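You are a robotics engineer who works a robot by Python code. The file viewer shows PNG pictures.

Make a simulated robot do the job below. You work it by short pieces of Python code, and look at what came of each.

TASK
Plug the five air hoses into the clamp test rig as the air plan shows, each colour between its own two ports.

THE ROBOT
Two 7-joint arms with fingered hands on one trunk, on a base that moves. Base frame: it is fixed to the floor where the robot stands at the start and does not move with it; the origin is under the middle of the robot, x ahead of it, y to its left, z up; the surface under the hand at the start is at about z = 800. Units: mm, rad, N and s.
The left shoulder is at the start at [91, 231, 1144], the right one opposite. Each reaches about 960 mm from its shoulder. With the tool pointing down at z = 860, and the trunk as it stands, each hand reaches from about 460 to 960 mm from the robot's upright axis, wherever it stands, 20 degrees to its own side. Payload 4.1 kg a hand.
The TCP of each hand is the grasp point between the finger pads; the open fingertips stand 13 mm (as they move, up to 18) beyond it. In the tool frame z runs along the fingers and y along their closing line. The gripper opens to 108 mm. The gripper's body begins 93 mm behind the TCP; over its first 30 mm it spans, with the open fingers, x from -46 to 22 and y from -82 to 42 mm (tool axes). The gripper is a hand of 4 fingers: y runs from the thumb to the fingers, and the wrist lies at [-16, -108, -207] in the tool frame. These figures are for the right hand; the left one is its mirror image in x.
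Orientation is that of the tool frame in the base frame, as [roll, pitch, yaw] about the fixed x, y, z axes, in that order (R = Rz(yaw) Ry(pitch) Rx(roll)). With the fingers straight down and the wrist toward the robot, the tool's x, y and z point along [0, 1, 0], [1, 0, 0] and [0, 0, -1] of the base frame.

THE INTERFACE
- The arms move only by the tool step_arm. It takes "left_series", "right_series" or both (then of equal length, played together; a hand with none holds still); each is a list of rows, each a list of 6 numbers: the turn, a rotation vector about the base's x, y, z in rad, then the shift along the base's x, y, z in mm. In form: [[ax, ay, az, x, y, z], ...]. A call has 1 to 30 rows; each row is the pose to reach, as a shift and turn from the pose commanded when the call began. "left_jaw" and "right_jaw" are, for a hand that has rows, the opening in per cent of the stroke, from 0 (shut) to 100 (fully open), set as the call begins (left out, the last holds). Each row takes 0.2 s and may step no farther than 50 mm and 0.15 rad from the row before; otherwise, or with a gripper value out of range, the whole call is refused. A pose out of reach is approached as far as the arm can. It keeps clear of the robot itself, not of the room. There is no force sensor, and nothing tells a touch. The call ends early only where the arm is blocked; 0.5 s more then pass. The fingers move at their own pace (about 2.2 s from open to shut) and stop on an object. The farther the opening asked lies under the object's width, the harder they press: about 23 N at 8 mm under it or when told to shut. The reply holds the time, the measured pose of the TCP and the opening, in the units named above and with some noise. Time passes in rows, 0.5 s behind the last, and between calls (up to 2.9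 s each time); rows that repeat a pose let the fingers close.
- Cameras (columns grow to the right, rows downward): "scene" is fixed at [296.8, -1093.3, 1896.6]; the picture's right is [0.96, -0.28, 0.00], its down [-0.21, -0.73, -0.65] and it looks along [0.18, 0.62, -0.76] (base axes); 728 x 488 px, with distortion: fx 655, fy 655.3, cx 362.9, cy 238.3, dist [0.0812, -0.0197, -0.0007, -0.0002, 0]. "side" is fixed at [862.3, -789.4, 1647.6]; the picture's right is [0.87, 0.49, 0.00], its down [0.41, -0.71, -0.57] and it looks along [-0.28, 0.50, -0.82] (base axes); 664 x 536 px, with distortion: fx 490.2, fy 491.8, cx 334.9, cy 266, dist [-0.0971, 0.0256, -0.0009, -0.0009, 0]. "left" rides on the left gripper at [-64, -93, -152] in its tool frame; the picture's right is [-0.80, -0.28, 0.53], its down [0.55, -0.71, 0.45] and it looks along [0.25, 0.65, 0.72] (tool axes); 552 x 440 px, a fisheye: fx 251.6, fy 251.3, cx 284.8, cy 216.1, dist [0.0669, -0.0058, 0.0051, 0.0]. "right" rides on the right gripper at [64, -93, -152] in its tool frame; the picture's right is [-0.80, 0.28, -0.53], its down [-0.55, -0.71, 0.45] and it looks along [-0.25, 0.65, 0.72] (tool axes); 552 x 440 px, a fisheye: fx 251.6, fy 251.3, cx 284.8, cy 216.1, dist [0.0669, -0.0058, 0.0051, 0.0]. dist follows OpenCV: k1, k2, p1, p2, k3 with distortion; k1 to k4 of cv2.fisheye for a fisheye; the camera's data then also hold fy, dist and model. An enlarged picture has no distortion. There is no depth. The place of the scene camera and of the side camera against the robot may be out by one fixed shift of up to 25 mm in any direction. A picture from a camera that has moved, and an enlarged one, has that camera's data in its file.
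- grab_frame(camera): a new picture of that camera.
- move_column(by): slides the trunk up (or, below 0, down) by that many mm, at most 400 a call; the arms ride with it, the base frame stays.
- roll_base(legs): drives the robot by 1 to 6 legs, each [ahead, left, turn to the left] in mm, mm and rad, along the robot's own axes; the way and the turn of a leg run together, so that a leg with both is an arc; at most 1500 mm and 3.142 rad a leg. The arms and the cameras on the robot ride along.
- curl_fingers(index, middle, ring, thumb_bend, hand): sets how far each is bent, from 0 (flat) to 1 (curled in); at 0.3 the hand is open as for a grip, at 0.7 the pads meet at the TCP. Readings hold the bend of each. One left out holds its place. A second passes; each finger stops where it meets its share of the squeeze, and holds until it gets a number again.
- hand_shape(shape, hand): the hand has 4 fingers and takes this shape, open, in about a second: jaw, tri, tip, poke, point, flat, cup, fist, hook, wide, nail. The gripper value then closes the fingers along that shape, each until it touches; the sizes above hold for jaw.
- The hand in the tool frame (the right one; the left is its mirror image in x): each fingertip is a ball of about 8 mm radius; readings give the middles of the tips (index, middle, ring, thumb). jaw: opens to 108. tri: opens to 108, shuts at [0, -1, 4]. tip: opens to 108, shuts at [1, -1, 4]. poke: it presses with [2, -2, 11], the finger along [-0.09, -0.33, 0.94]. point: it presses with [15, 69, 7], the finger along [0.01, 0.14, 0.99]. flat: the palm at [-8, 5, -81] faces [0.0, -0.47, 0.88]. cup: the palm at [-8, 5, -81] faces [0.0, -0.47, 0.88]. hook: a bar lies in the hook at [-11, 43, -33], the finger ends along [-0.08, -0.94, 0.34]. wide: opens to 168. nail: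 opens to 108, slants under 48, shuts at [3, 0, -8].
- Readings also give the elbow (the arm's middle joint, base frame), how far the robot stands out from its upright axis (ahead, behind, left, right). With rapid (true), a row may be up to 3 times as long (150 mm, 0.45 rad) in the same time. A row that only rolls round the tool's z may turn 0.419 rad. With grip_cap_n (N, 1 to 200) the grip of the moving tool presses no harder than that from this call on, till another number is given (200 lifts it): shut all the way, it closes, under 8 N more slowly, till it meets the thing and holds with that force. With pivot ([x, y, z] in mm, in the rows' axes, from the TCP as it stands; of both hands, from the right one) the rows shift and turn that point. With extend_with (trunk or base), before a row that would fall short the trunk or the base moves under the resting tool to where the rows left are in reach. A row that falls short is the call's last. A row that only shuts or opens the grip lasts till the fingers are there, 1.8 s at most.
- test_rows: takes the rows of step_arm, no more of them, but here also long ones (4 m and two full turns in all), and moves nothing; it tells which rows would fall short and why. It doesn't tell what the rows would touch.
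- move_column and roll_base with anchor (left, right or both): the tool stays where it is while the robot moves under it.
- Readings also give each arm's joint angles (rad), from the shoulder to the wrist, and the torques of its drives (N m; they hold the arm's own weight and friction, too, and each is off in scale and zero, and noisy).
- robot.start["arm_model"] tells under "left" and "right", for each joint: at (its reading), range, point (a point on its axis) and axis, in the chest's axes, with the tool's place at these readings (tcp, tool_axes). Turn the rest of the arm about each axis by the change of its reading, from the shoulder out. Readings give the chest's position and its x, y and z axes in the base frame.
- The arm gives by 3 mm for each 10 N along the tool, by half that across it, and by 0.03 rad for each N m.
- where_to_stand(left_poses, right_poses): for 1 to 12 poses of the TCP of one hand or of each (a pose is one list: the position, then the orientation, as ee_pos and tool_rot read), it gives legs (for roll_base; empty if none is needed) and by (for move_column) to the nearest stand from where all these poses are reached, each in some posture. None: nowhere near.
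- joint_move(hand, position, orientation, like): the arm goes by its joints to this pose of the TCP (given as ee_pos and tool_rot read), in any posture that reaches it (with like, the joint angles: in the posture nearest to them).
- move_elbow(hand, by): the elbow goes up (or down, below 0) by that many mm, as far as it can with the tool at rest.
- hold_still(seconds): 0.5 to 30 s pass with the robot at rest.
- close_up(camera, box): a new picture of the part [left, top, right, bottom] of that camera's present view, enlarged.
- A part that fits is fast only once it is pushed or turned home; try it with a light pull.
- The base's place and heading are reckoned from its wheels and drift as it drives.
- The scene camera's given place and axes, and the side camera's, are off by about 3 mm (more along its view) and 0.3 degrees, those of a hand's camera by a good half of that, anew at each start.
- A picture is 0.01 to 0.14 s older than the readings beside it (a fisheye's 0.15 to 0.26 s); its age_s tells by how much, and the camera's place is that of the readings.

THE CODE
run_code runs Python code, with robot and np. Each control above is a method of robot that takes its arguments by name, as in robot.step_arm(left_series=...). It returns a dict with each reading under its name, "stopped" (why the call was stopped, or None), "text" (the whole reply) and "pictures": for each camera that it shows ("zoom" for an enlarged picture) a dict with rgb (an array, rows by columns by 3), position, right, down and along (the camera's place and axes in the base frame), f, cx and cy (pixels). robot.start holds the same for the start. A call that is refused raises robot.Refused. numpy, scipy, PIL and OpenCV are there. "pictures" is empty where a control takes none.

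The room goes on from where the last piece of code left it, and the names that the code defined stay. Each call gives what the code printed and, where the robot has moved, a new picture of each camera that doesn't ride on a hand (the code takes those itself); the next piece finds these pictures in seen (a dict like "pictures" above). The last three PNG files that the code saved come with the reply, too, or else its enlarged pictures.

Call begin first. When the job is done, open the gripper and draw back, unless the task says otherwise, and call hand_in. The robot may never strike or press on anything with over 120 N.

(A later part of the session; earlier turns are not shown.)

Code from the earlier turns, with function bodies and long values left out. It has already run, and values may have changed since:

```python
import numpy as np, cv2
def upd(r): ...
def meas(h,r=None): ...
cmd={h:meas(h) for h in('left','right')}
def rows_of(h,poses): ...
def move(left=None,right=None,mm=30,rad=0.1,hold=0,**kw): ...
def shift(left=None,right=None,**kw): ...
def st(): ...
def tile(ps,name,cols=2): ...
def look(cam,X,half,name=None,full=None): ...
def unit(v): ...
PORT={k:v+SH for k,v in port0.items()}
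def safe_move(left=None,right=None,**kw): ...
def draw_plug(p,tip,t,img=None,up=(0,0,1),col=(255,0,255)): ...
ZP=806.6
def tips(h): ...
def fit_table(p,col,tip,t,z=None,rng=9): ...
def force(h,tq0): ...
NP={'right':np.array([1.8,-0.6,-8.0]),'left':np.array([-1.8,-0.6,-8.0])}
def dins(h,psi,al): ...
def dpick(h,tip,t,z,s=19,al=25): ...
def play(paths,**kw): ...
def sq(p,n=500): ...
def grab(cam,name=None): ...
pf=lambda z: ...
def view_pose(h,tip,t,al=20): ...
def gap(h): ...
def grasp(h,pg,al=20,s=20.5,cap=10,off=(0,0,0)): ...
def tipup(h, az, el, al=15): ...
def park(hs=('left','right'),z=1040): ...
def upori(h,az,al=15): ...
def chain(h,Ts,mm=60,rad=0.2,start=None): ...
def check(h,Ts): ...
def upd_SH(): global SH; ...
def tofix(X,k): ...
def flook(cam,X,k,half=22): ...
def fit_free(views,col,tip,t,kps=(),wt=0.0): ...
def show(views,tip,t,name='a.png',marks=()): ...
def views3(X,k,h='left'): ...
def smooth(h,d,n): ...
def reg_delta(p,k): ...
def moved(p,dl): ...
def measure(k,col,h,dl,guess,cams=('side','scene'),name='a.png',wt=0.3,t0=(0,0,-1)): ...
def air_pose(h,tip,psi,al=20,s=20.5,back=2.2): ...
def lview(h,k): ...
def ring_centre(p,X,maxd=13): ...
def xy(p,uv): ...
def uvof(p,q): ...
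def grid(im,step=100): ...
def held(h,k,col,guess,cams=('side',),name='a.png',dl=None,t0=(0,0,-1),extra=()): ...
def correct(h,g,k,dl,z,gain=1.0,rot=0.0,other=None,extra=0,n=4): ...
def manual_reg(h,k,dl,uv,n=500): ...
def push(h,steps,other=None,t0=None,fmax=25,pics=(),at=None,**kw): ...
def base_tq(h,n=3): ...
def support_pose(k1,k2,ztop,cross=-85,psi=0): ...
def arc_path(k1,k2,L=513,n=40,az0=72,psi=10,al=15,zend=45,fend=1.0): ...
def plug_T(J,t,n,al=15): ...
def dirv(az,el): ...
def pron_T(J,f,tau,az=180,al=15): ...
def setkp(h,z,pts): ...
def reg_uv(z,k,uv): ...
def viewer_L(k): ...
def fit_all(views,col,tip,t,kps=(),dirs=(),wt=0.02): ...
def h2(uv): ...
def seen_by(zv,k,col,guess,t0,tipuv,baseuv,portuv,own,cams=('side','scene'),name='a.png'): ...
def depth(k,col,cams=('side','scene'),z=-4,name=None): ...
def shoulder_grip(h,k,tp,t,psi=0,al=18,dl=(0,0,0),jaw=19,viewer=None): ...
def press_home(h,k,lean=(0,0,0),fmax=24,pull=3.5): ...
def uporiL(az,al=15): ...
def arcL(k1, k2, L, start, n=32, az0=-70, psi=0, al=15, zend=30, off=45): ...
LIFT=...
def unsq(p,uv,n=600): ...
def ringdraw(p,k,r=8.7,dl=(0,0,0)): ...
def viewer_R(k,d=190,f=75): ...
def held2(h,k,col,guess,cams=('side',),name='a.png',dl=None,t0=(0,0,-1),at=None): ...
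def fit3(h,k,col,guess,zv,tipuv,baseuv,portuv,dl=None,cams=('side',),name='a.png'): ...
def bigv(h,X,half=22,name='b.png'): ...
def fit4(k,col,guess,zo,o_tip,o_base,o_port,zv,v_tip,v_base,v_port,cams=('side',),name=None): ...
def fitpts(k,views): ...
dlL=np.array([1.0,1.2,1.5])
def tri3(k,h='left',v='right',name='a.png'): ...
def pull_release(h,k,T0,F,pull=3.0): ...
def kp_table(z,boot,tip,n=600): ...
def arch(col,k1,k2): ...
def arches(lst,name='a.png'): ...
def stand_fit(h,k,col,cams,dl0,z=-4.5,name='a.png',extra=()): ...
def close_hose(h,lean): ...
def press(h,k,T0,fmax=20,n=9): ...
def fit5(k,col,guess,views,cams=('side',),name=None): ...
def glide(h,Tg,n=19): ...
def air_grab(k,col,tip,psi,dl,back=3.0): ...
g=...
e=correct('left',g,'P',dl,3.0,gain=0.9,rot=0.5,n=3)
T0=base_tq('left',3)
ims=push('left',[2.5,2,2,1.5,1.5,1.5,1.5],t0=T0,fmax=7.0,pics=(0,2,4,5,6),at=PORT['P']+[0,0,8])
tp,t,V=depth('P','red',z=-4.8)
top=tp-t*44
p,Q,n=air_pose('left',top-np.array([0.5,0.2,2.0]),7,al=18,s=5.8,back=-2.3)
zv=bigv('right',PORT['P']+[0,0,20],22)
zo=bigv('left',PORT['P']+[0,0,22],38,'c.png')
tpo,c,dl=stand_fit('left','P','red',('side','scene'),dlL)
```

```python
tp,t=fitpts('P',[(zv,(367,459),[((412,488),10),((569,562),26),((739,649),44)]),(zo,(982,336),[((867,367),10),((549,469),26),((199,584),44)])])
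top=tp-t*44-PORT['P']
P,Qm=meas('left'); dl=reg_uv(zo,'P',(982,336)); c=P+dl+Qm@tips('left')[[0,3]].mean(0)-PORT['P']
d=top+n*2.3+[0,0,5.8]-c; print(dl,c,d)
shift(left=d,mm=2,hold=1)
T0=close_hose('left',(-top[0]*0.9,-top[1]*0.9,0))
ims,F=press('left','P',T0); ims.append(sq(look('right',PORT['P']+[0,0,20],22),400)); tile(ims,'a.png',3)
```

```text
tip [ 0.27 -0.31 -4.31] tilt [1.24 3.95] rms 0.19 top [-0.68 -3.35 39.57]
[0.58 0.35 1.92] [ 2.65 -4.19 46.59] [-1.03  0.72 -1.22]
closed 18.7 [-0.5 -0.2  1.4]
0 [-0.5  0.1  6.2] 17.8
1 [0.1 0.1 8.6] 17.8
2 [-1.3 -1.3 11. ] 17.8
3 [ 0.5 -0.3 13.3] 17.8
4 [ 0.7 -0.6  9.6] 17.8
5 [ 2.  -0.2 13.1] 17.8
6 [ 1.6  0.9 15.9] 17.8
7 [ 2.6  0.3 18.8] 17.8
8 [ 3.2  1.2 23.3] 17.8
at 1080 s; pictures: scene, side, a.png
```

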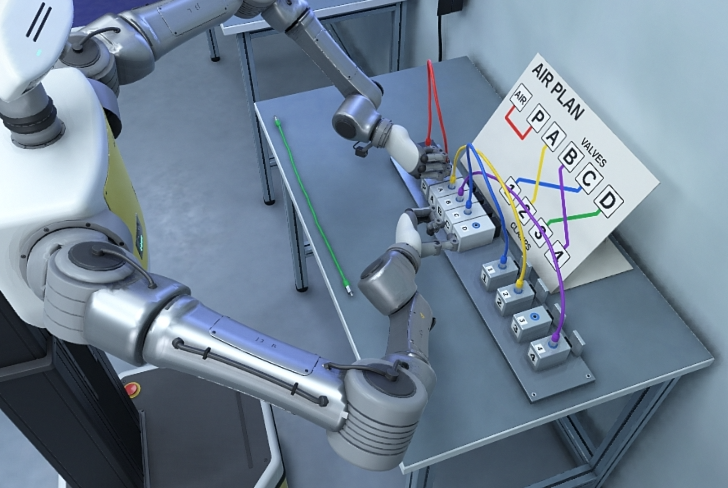

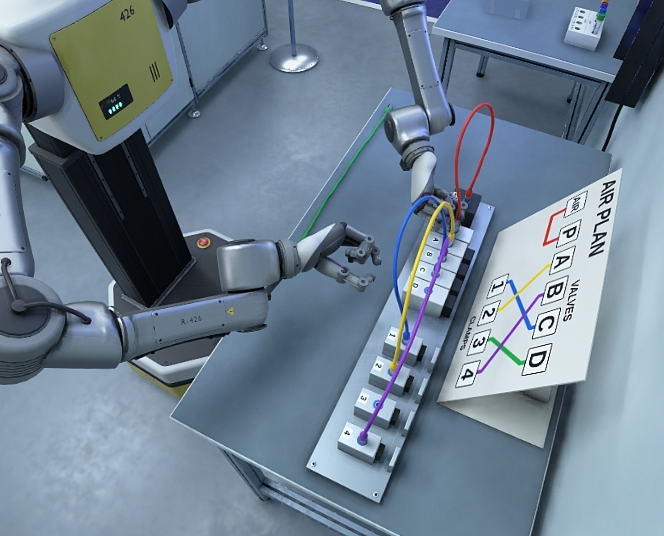

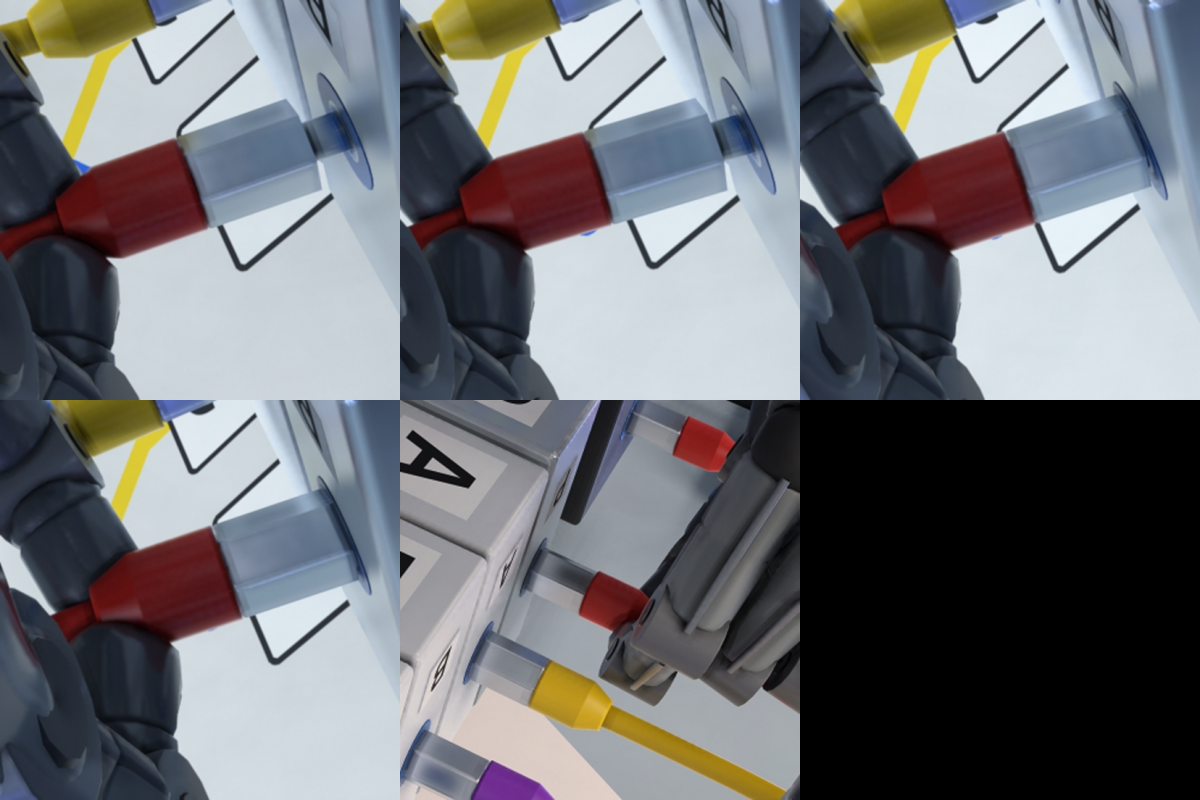

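```python
def pull_release(h,k,T0,F,pull=3.0,jaw=14):
    shift(**{h:[0,0,max(0,F[2]-5)*0.55]},mm=3); out=[]
    for i in range(10):
        F=force(h,T0); out.append(float(round(F[2],1)))
        if F[2]<-pull+1.5: break
        shift(**{h:[0,0,1.1]})
    print('pull',out); ims=[sq(look(h,PORT[k]+[0,0,20],36),400)]
    shift(**{h:[0,0,-12]},mm=3,hold=1); print('again',force(h,T0).round(1)); shift(**{h:[0,0,9]},mm=3)
    shift(**{h:[0,0,0],h+'_jaw':jaw},hold=3); ims.append(sq(look(h,PORT[k]+[0,0,20],36),400))
    return ims
ims=pull_release('left','P',T0,F)
shift(left=-n*55,mm=8); shift(left=[0,0,-18],mm=8,hold=1)
ims.append(sq(look('left',PORT['P']+[0,0,5],22),400))
tile(ims,'b.png',3); tp,t,V=depth('P','red',z=-9)
shift(left=[-80,0,45],mm=15,left_jaw=21)
move(right=(np.array([630,-540,970.]),dins('right',5,18)),mm=35); safe_move(right=(np.array([630,-740,1010.]),dins('right',5,25)),mm=35)
arches([('red','AIR','P'),('yellow','A','2'),('purple','B','4'),('blue','C','1')])
tipG=np.array([482,-368,ZP]); tG=unit([0.05,-1,0])
Tv=view_pose('left',tipG,tG,al=19); Tm=(Tv[0]+[50,-10,70],Tv[1])
W=[(np.array(p,float),L[1]) for p,L in zip([(530,-330,960),(580,-230,1160),(610,-150,1340),(620,-170,1450),(680,-303,1463)],LIFT)]
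check('left',[Tm,Tv,dpick('left',tipG,tG,807,s=22,al=19)]+W); st()
```

```text
pull [6.8, 5.0, 4.5, 1.9, 2.6, -2.5]
again [ 3.3  0.4 14.8]
tip z -10.6 tilt [ 3.2 -1.4] res 0.31
[ 519. -305.  920.] [ 1.23  0.77 -1.56  2.37  0.44 -1.41  2.17] 0.0 0.14
[ 469. -295.  850.] [ 1.07  0.73 -1.7   2.38  0.18 -1.46  2.23] 0.0 0.13
[ 482. -347.  799.] [ 1.04  0.57 -1.72  2.18  0.15 -1.42  2.25] 0.0 0.33
[ 530. -330.  960.] [ 0.97  0.88 -1.43  2.33  0.05 -0.98  2.42] 0.0 0.19
[ 580. -230. 1160.] [ 0.71  1.15 -0.87  2.27  0.03 -0.35  2.76] 0.0 0.24
[ 610. -150. 1340.] [ 0.72  1.18 -0.51  2.22  0.15 -0.33  2.99] 0.0 0.01
[ 620. -170. 1450.] [ 1.08  1.23 -0.61  2.19  0.36 -0.56  3.  ] 0.0 0.0
[ 680. -303. 1463.] [ 1.34  0.83 -0.8   1.98  0.18 -0.85  2.98] 0.0 0.02
20 every row is in reach
left [ 635.1 -138.5  925. ] err [ 1.75 -1.8   0.41] rot err deg [-0.12 -0.13 -0.11] w 22.4 q [1.433, 1.143, -2.164, 1.95, -1.15, -0.728, 1.337] elb [371.7, 205.6, 1238.1]
right [ 629.2 -738.5 1006.5] err [-0.8  1.5 -3.5] rot err deg [-0.22  0.05  0.44] w 20.6 q [1.775, 1.639, -2.251, 1.646, -2.683, -0.691, 2.971] elb [208.6, -878.6, 1328.2]
base [7.5, -300.2, -0.006] chest [11.4, -299.6, 1193.3] t 1098.6
at 1099 s; pictures: scene, side, b.png, a.png
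```

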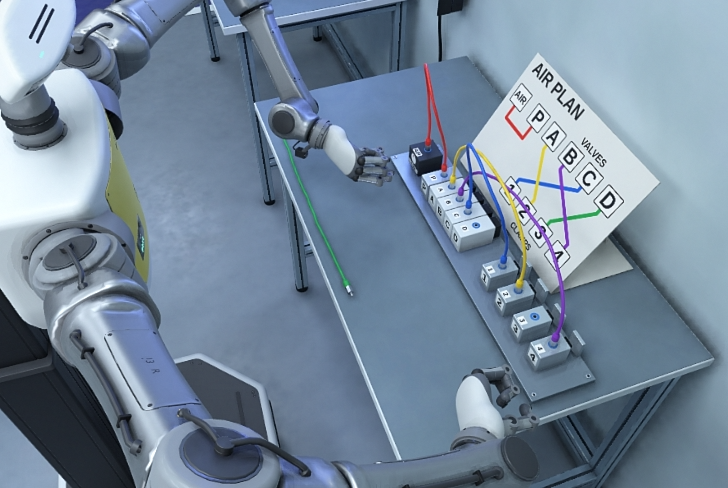

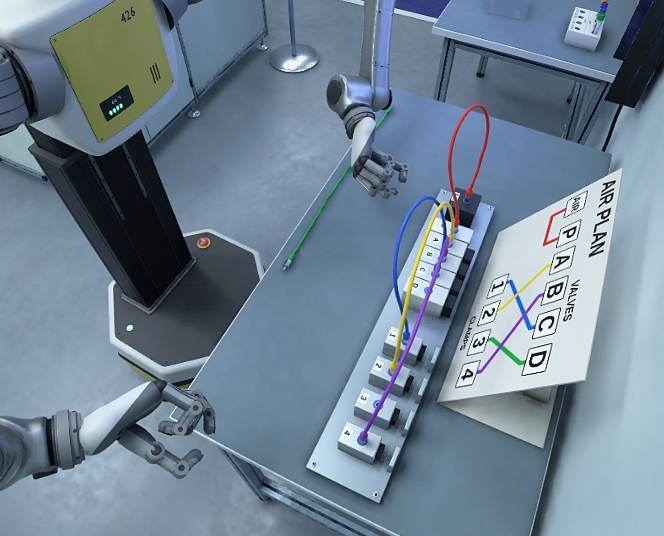

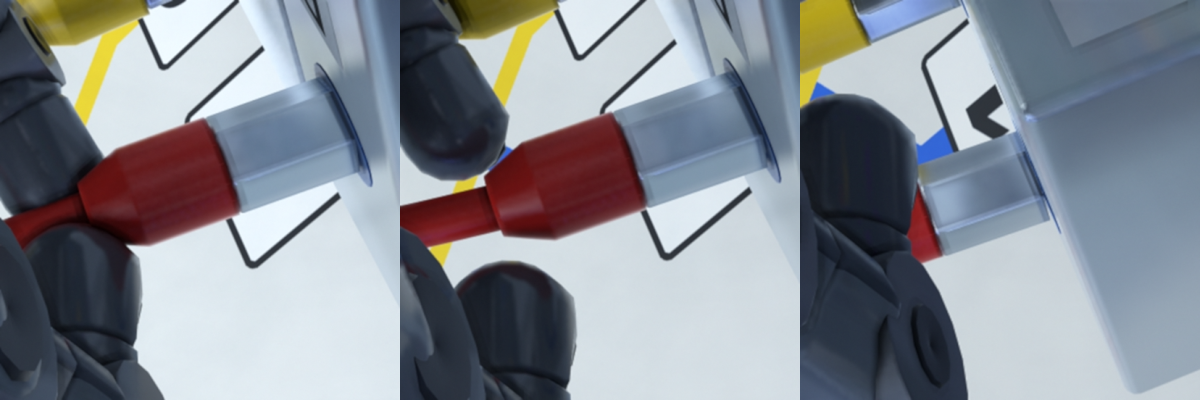

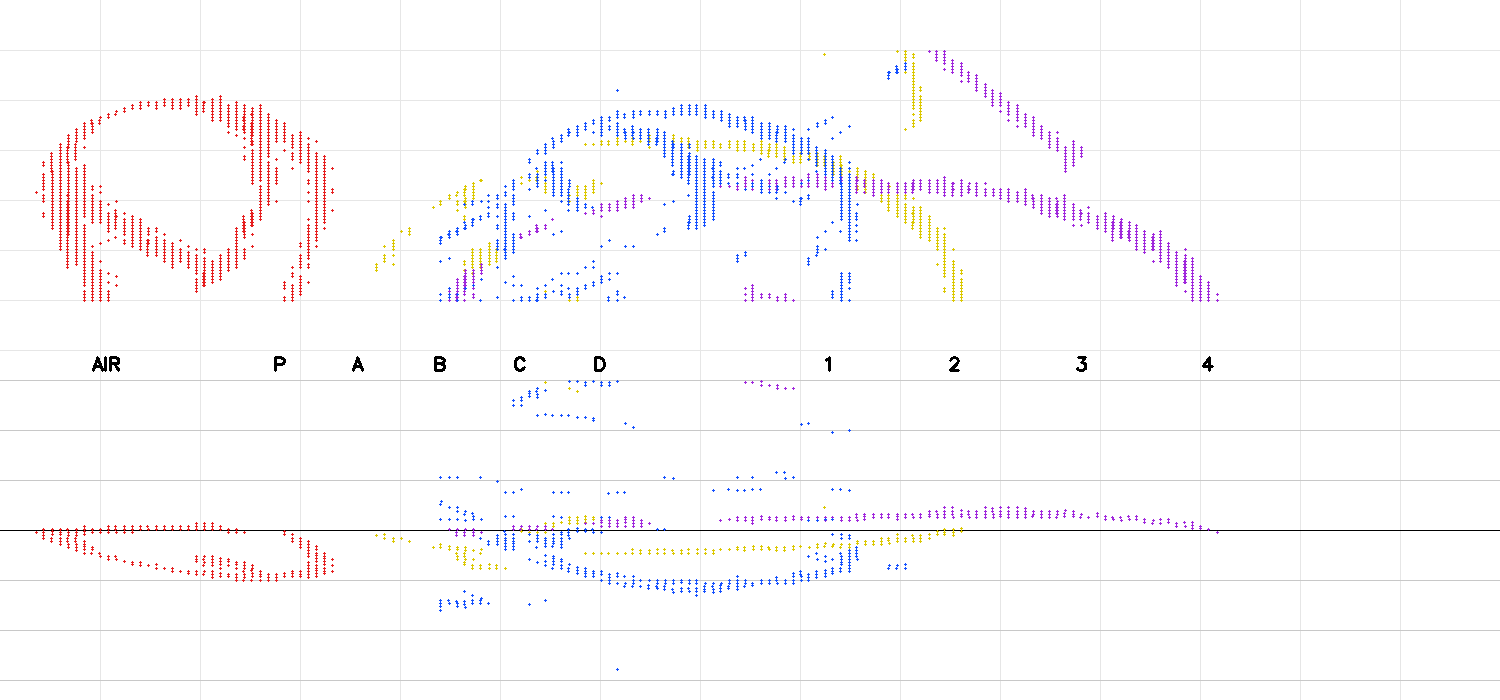

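```python
move(left=Tm,mm=30,rad=0.1); move(left=Tv,mm=20,hold=2); st()
full=grab('left'); z=look('left',tipG-tG*25,45,full=full)
pg=fit_table(z,'green',tipG,tG); print(pg)
tile([sq(full,600),sq(draw_plug(z,*pg[:2]),600),sq(z,600)],'a.png',3)
```

```text
left [ 468.7 -295.6  849. ] err [-0.26 -0.14 -0.85] rot err deg [ 0.03  0.2  -0.11] w 22.4 q [1.075, 0.735, -1.702, 2.393, 0.183, -1.463, 2.234] elb [415.1, 113.6, 1076.2]
right [ 629.6 -738.8 1006.1] err [-0.4  1.2 -3.9] rot err deg [-0.41  0.02  0.31] w 20.6 q [1.773, 1.637, -2.25, 1.646, -2.679, -0.688, 2.965] elb [210.7, -881.9, 1330.6]
base [7.5, -300.2, -0.006] chest [11.0, -299.6, 1193.1] t 1105.7
(array([ 480.64, -359.85,  806.6 ]), array([ 0.09, -1.  ,  0.  ]), 0.2612336814868599)
at 1106 s; pictures: scene, side, a.png
```

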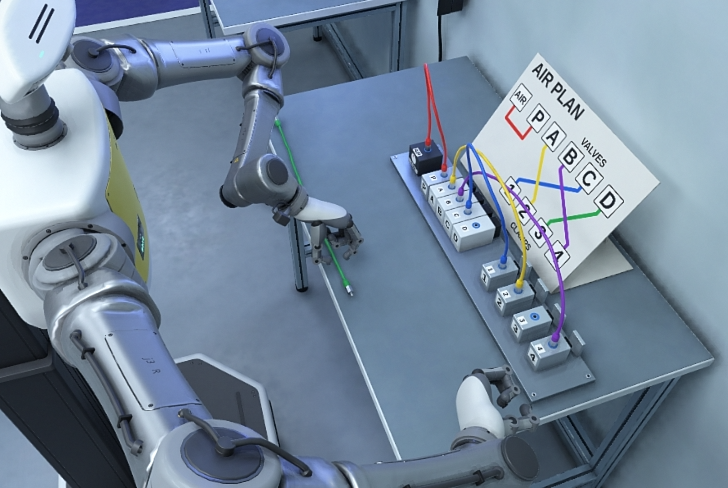

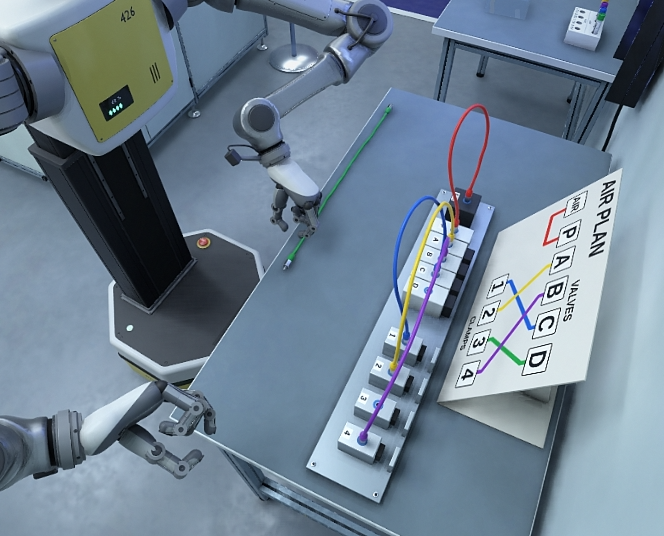

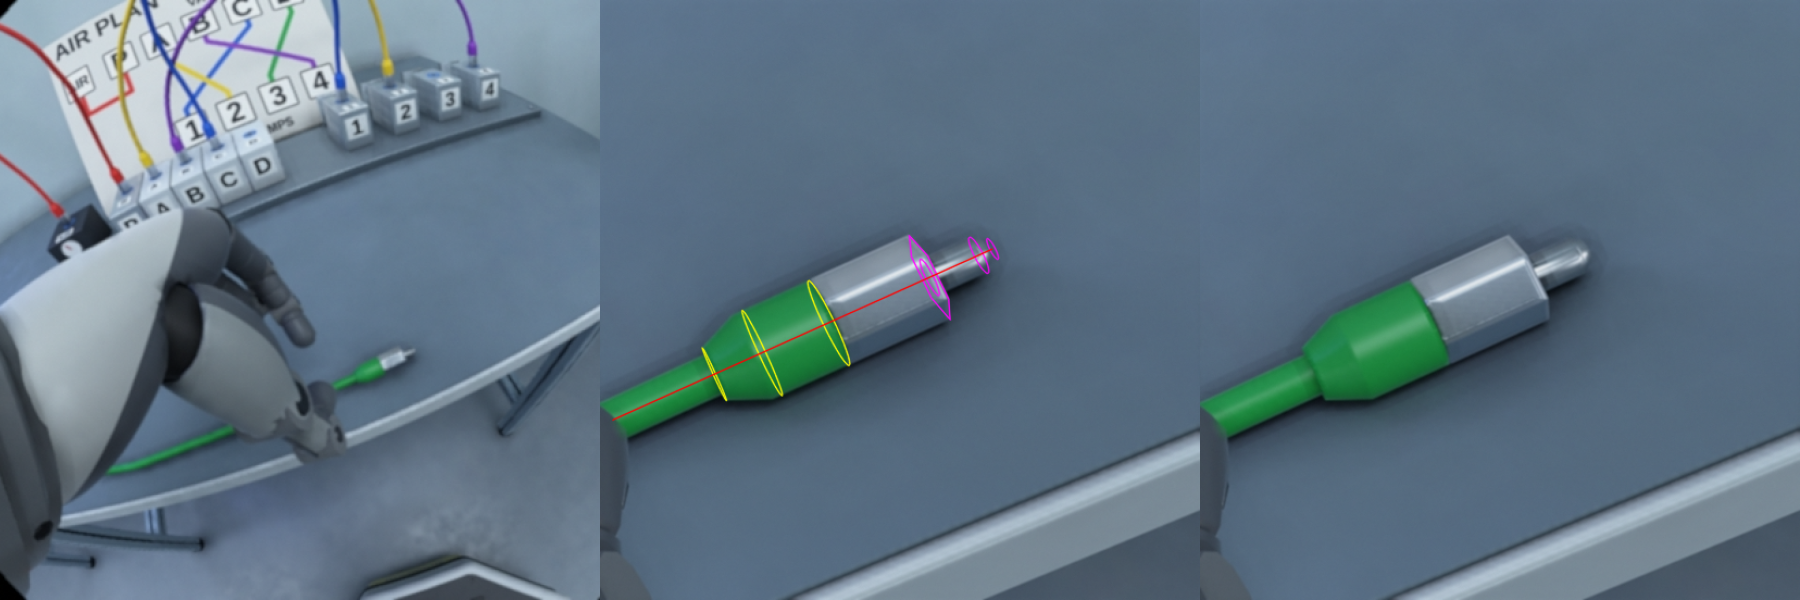

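```python
ims=grasp('left',pg[:2],al=19,s=22.3)
P,Qm=meas('left'); c=P+Qm@NP['left']
tile(ims+[sq(flook('side',c,'D',18)),sq(flook('scene',c,'D',18))],'a.png',3); st()
```

```text
809.5 [ 0.46 -0.26 -0.38] [ 0.75 -0.21  0.55]
808.3 [-0.87  1.55  4.77] [-0.75  0.29  1.55]
gap 22.299999999999997
gap 21.299999999999997
left [ 478.6 -339.1  827.5] err [-0.65 -0.61 -0.65] rot err deg [0.19 0.16 0.2 ] w 6.1 q [1.079, 0.59, -1.7, 2.269, 0.206, -1.511, 2.286] elb [428.8, 63.2, 1058.2]
right [ 628.7 -739.  1006.1] err [-1.3  1.  -3.9] rot err deg [-0.41  0.02  0.31] w 20.6 q [1.773, 1.637, -2.25, 1.648, -2.679, -0.686, 2.965] elb [210.7, -881.9, 1330.6]
base [7.5, -300.2, -0.006] chest [11.4, -300.0, 1194.3] t 1113.7
at 1114 s; pictures: scene, side, a.png
```

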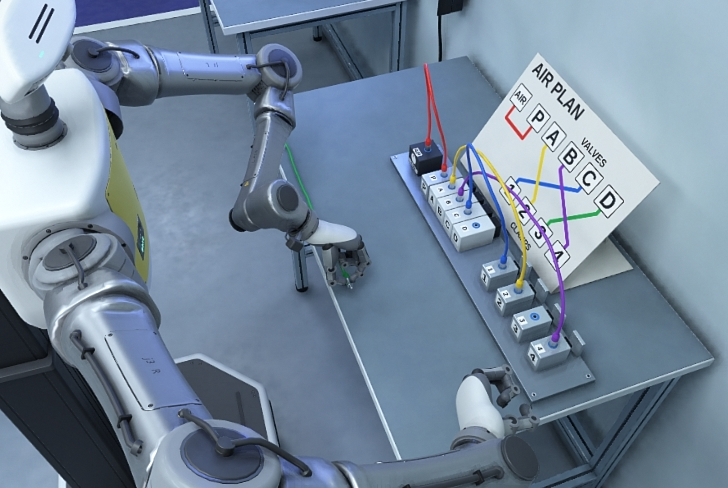

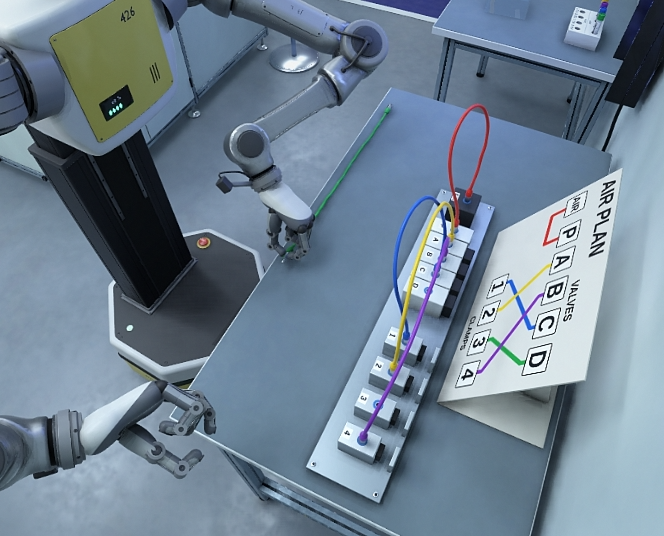

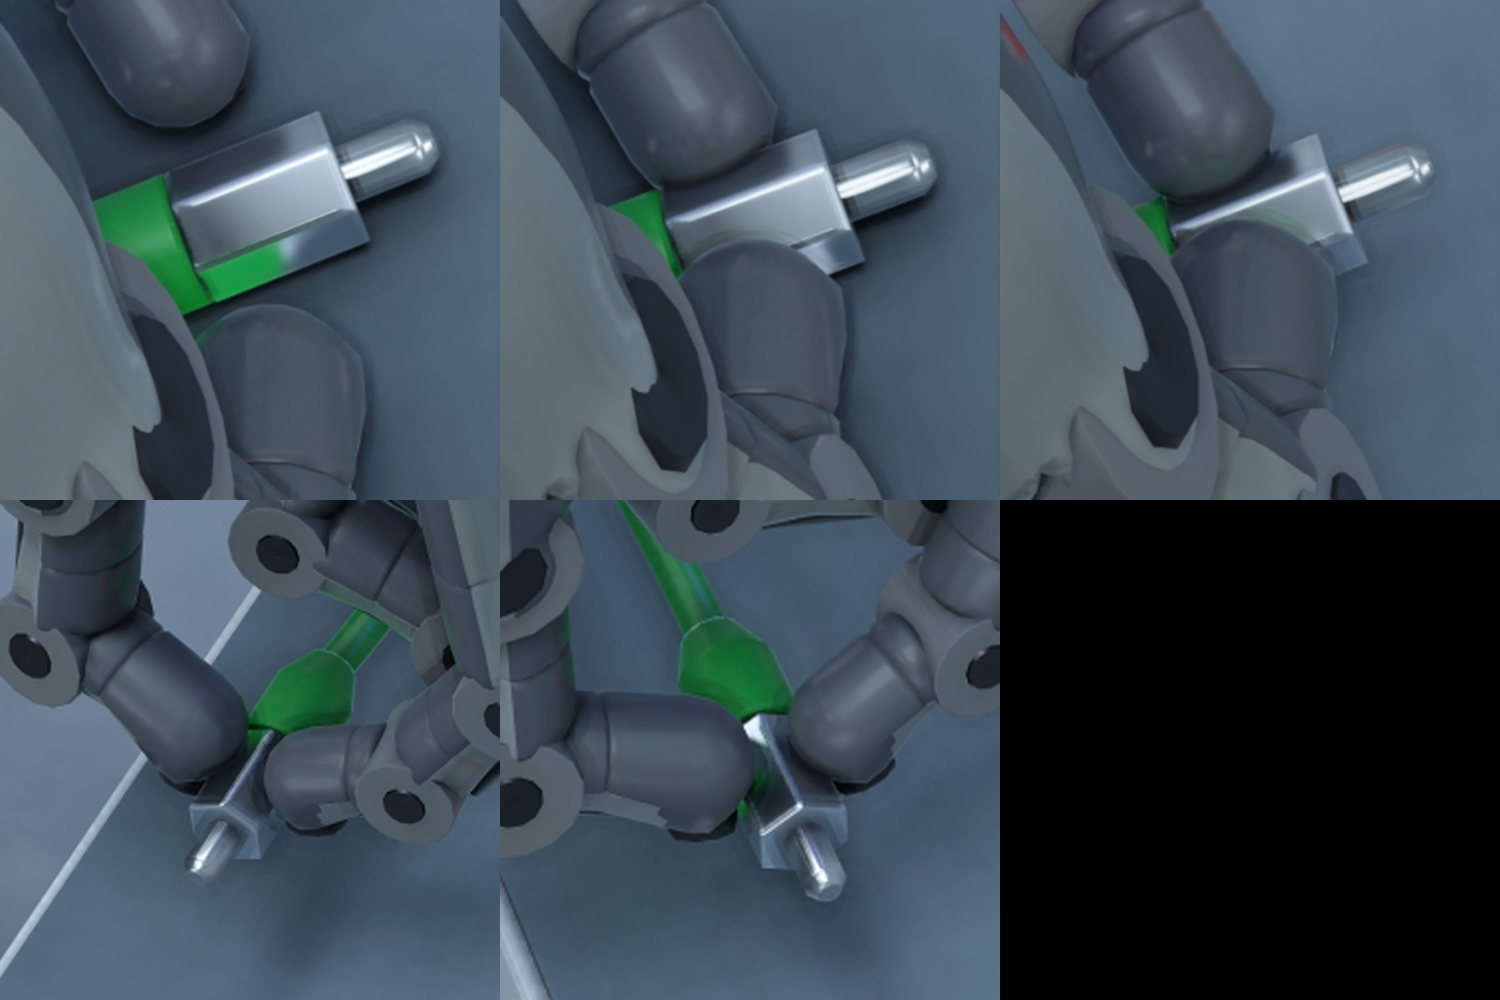

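```python
W=[(np.array(p,float),L[1]) for p,L in zip([(520,-335,960),(575,-245,1160),(605,-170,1340),(615,-190,1450),(678,-304,1463)],LIFT)]
print(robot.test_rows(left_series=rows_of('left',chain('left',W,mm=100,rad=0.25)))['text'][:120])
play({'left':chain('left',W[:1],mm=15,rad=0.07)}); print(gap('left')); a=grab('side')
if gap('left')>18.5:
    play({'left':chain('left',W[1:2],mm=18,rad=0.07)}); print(gap('left'))
st(); tile([sq(a),sq(look('left',meas('left')[0],36))],'a.png',2)
```

```text
every row is in reach
left fingertips at the last pose, as now bent (base frame): [[684.0, -293.0, 1464.0], [656.0, -253
21.299999999999997
21.299999999999997
left [ 574.6 -245.6 1159.6] err [-0.4 -0.6 -0.4] rot err deg [ 0.42  0.11 -0.24] w 5.3 q [0.709, 1.1, -0.845, 2.318, 0.101, -0.431, 2.665] elb [292.8, 243.7, 1084.2]
right [ 628.7 -738.7 1006.3] err [-1.3  1.3 -3.7] rot err deg [-0.41  0.02  0.31] w 20.6 q [1.773, 1.637, -2.25, 1.644, -2.679, -0.689, 2.967] elb [210.7, -881.9, 1330.6]
base [7.5, -300.2, -0.006] chest [11.2, -299.6, 1192.6] t 1119.6
at 1120 s; pictures: scene, side, a.png
```

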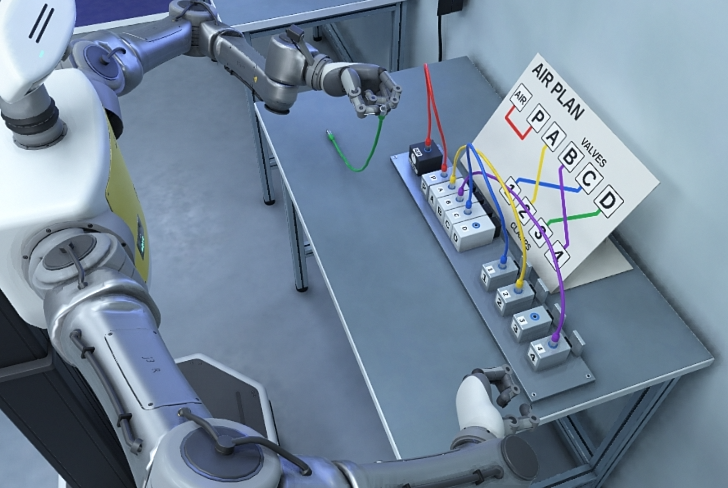

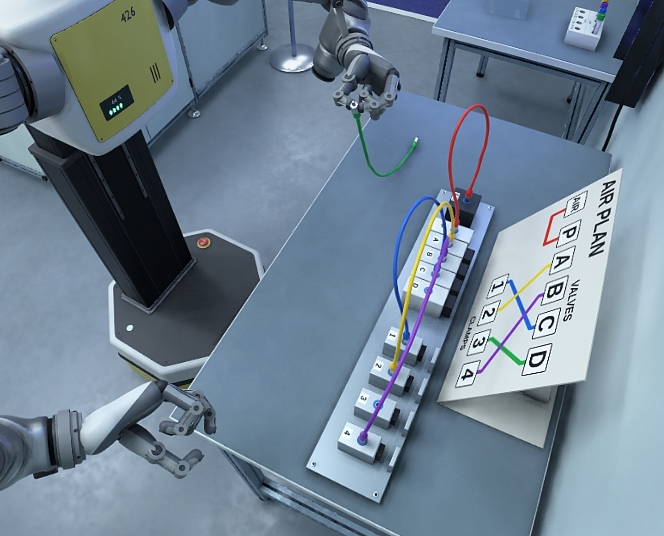

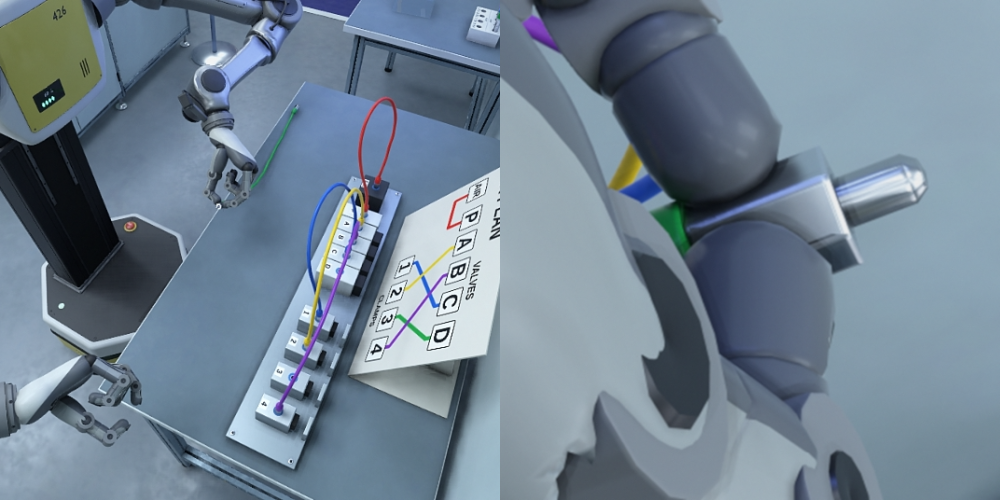

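```python
play({'left':chain('left',W[2:3],mm=18,rad=0.07)}); print(gap('left'))
play({'left':chain('left',[(np.array([612,-170,1383.]),W[3][1])],mm=8,rad=0.07)}); upd(robot.hold_still(seconds=1))
smooth('left',[0,0,80],12)
glide('left',(np.array([680,-303,1463.]),W[4][1]),n=26)
tipG=np.array([682,-300,880.])
g,_=measure('D','green',None,None,tipG); print(g[0],gap('left')); tipG=g[0]
psi=6
p,Q,n=air_pose('right',tipG,psi,al=20)
T1=(np.array([600,-520,980.]),dins('right',5,22)); T2=(p-n*60+[0,0,25],Q); T3=(p-n*40,Q)
pa,Qa,_=air_pose('right',PORT['D']+[0,0,-9],psi,al=20)
check('right',[T1,T2,T3,(p,Q),(pa,Qa)]); st()
```

```text
21.299999999999997
offset [-85.    -1.76  16.75] dir [ 0.04  0.   -1.  ] res 3.93
[ 683.54 -299.89  879.95] 21.299999999999997
[ 600. -520.  980.] [ 1.22  1.47 -1.65  2.01 -1.83 -0.22  1.97] 0.0 0.5
[ 630. -309.  924.] [ 1.25  0.88 -1.82  1.92 -0.78 -0.6   0.87] 0.0 0.59
[ 650. -305.  899.] [ 1.19  0.83 -1.78  1.81 -0.86 -0.54  0.92] 0.0 0.71
[ 689. -298.  899.] [ 1.19  0.79 -1.71  1.67 -0.91 -0.42  1.  ] 0.0 0.85
[ 774. -297.  874.] [ 0.81  0.54 -0.97  1.25 -1.44  0.16  1.04] 0.0 0.94
7 every row is in reach
left [ 680.7 -304.1 1462.7] err [ 0.7 -1.1 -0.3] rot err deg [-0.17  0.13 -0.21] w 5.4 q [1.203, 0.581, -0.499, 2.009, 0.267, -0.997, 2.592] elb [453.2, 54.5, 1131.9]
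right [ 628.8 -739.1 1006.1] err [-1.2  0.9 -3.9] rot err deg [-0.41  0.02  0.31] w 20.6 q [1.77, 1.637, -2.248, 1.648, -2.677, -0.688, 2.962] elb [208.4, -881.0, 1331.3]
base [7.5, -300.2, -0.006] chest [11.6, -301.3, 1194.8] t 1135.4
at 1136 s; pictures: scene, side, a.png
```

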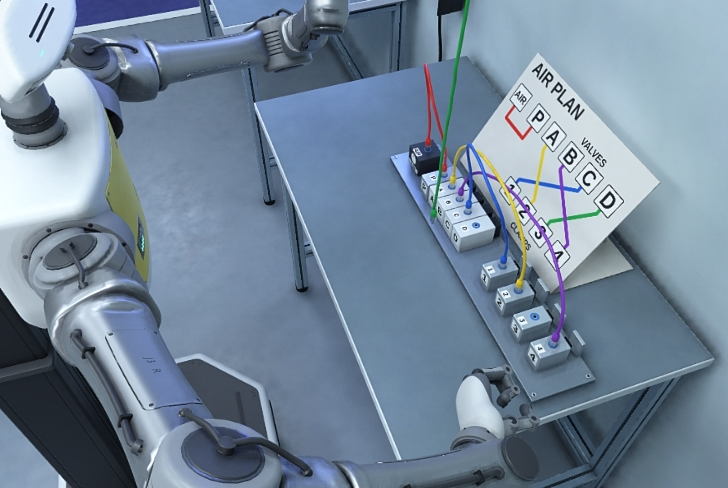

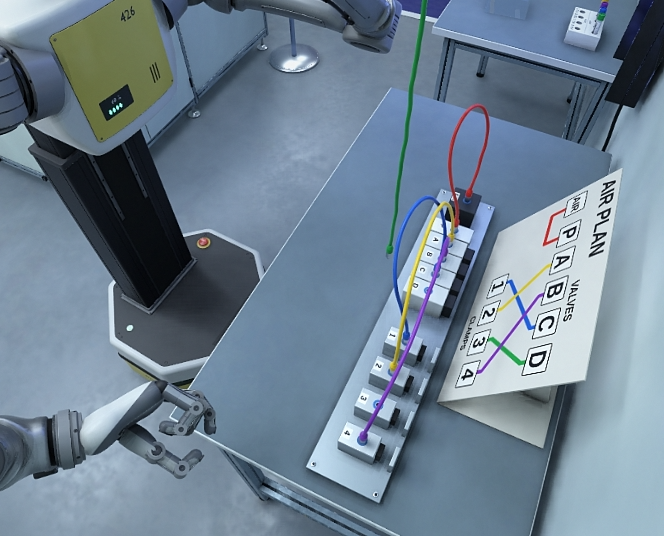

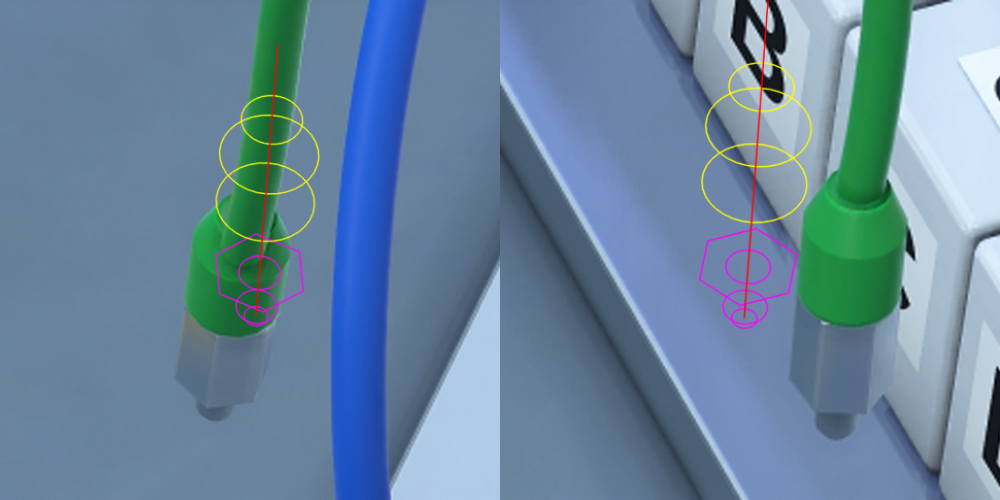

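```python
move(right=T1,mm=35,rad=0.1,right_jaw=21); move(right=T2,mm=30,rad=0.1)
upd(robot.hold_still(seconds=14))
move(right=T3,mm=10,hold=2); st()
tipG=np.array([682,-298,879.])
gs=[]
for i in range(4):
    g,_=measure('D','green',None,None,tipG); gs.append(g[0]); upd(robot.hold_still(seconds=0.5))
tipG=np.mean(gs,0); print(tipG,gap('left'))
zz=look('right',PORT['D'],32); print(reg_delta(zz,'D'))
```

```text
left [ 680.7 -303.3 1462.6] err [ 0.7 -0.3 -0.4] rot err deg [ 0.27  0.1  -0.19] w 5.6 q [1.197, 0.581, -0.504, 2.014, 0.264, -0.997, 2.588] elb [453.4, 57.9, 1132.5]
right [ 650.8 -306.4  899.2] err [ 0.91 -1.18 -0.21] rot err deg [-0.36  0.44  0.02] w 22.4 q [1.216, 0.836, -1.81, 1.815, -0.853, -0.553, 0.937] elb [415.3, -734.3, 1142.0]
base [7.5, -300.2, -0.006] chest [12.6, -298.2, 1199.0] t 1159.8
offset [-85.95   1.01  16.24] dir [ 0. -0. -1.] res 0.23
offset [-86.02   1.07  16.35] dir [-0.  0. -1.] res 0.2
offset [-86.15   1.44  16.47] dir [-0.01  0.01 -1.  ] res 0.22
offset [-85.85   1.22  16.29] dir [ 0.  0. -1.] res 0.22
[ 682.55 -296.95  879.54] 21.299999999999997
(array([ 0.52, -1.07, -0.07]), np.float64(18.435984734299662))
at 1162 s; pictures: scene, side, a.png
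```

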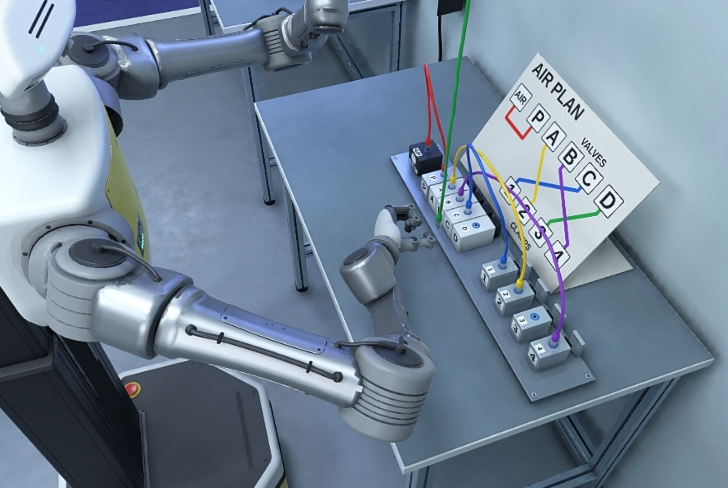

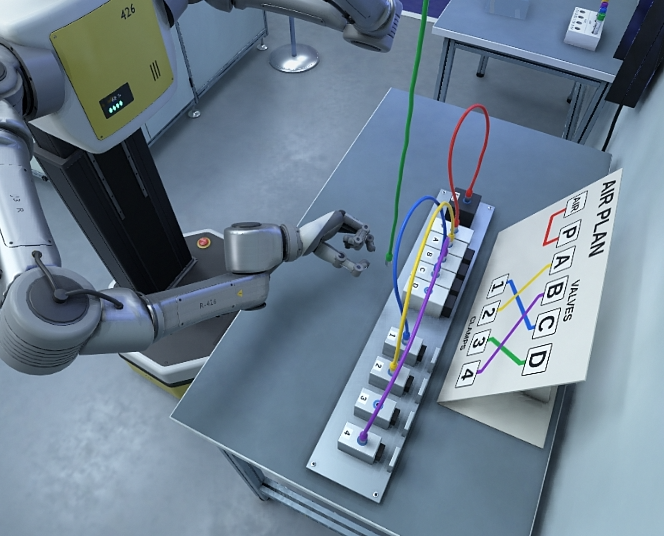

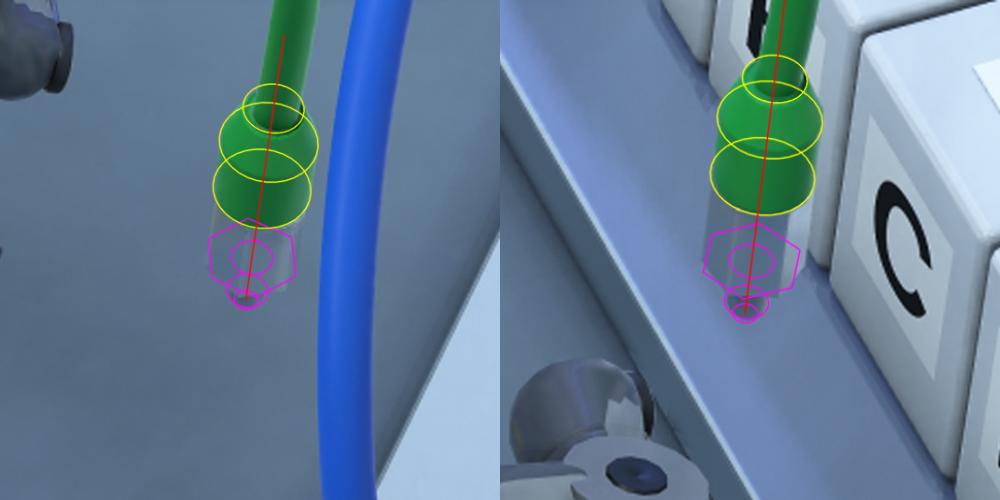

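```python
dlR=np.array([0.2,-0.4,-0.3])
zR,g,n=air_grab('D','green',tipG,psi,dlR)
```

```text
offset [-85.95   1.27  16.33] dir [ 0.  0. -1.] res 0.23
pinch [ 679.1  -297.6   900.42] plug [ 682.6  -296.87  900.53] e 0.57
offset [-86.09   1.35  16.23] dir [-0.  0. -1.] res 0.23
pinch [ 679.1  -297.6   900.32] plug [ 682.45 -296.79  900.43] e 0.44
offset [-86.02   1.3   16.2 ] dir [ 0. -0. -1.] res 0.24
pinch [ 679.1  -297.6   900.32] plug [ 682.53 -296.83  900.4 ] e 0.5
23.799999999999997 21.299999999999997
21.3 21.299999999999997
at 1169 s; pictures: scene, side, b.png, c.png
```

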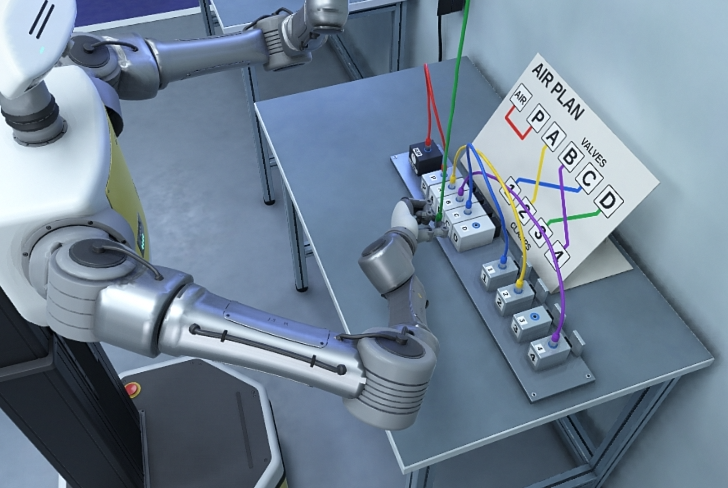

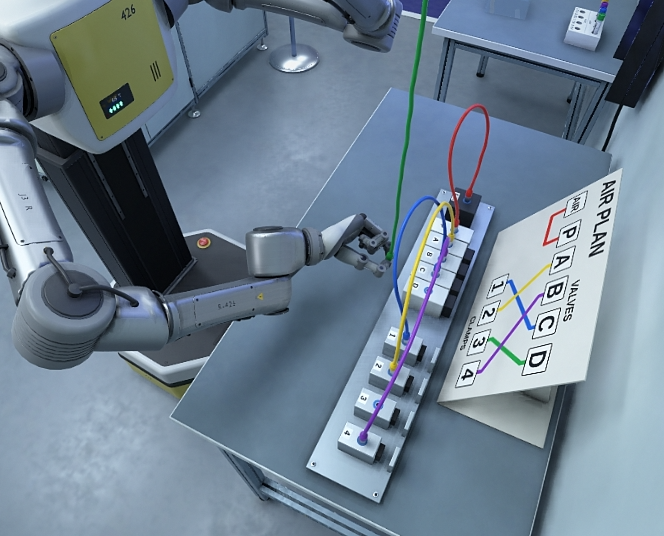

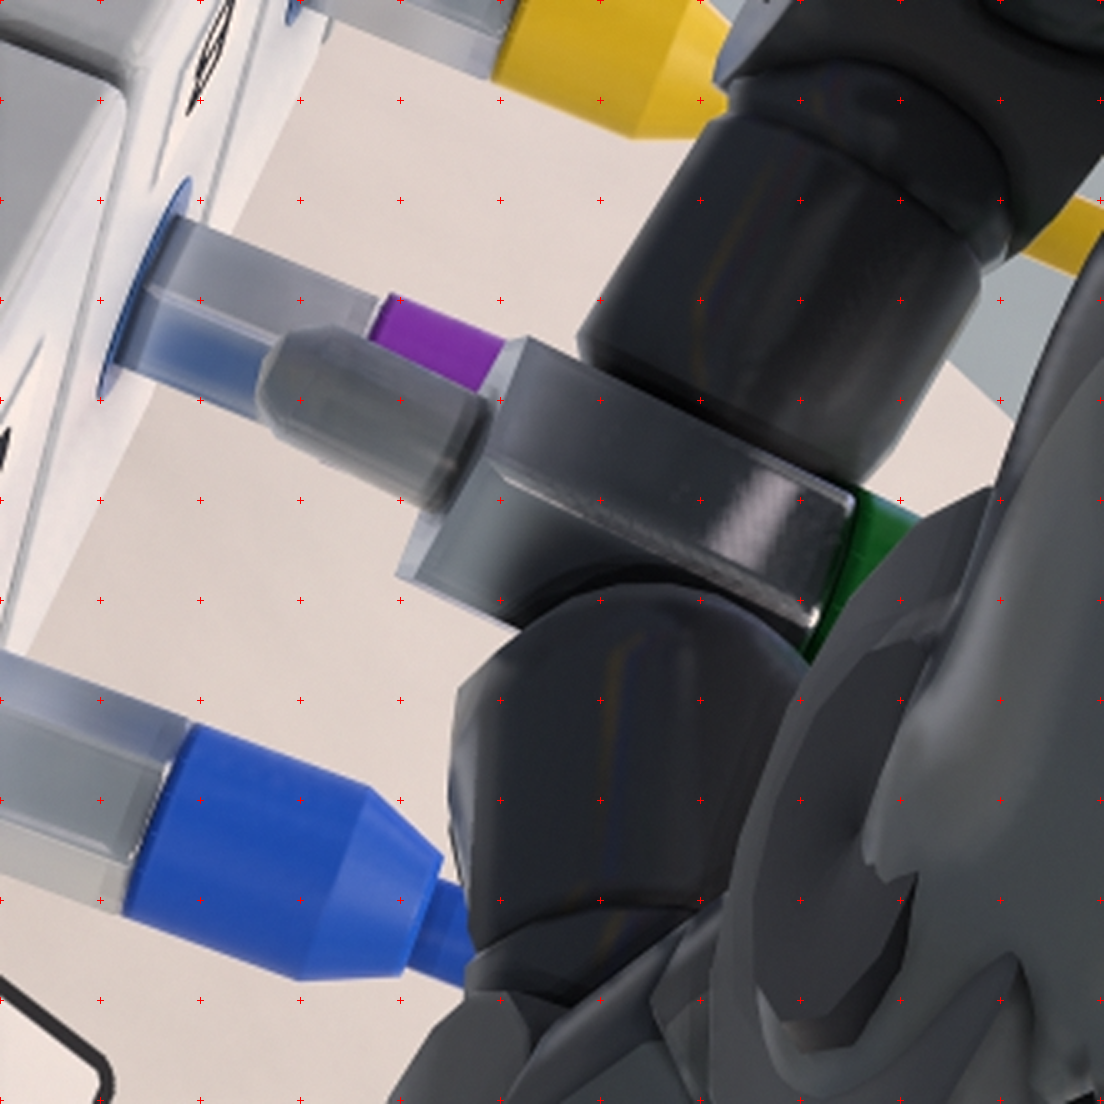

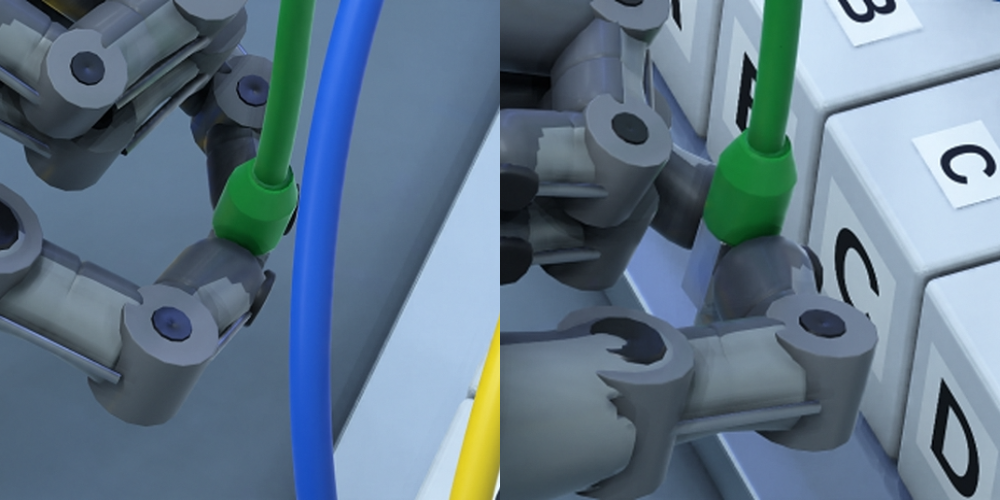

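```python
shift(right=[0,0,0],right_jaw=21,hold=3); shift(right=-n*0.8,hold=3); upd(robot.hold_still(seconds=4))
g,_=measure('D','green',None,None,tipG,name='c.png')
P,Qm=meas('right'); c=P+dlR+Qm@NP['right']; print(c,(g[0]-c)@n)
shift(right=[0,0,0],right_jaw=0,grip_cap_n=5,hold=5); print(gap('right'),gap('left')); a=sq(flook('scene',tipG+[0,0,20],'D',30))
shift(right=[0,0,0],grip_cap_n=10,hold=2); print(gap('right'),gap('left'))
zR=bigv('right',tipG+[0,0,15],32); tile([a,sq(flook('side',tipG+[0,0,20],'D',30)),sq(flook('scene',tipG+[0,0,20],'D',30))],'c.png',3)
```

```text
offset [-85.47   1.04  15.99] dir [-0.  0. -1.] res 0.26
[ 679.6  -297.2   899.02] 3.4357359756610886
22.9 21.299999999999997
22.5 21.299999999999997
at 1179 s; pictures: scene, side, b.png, c.png
```

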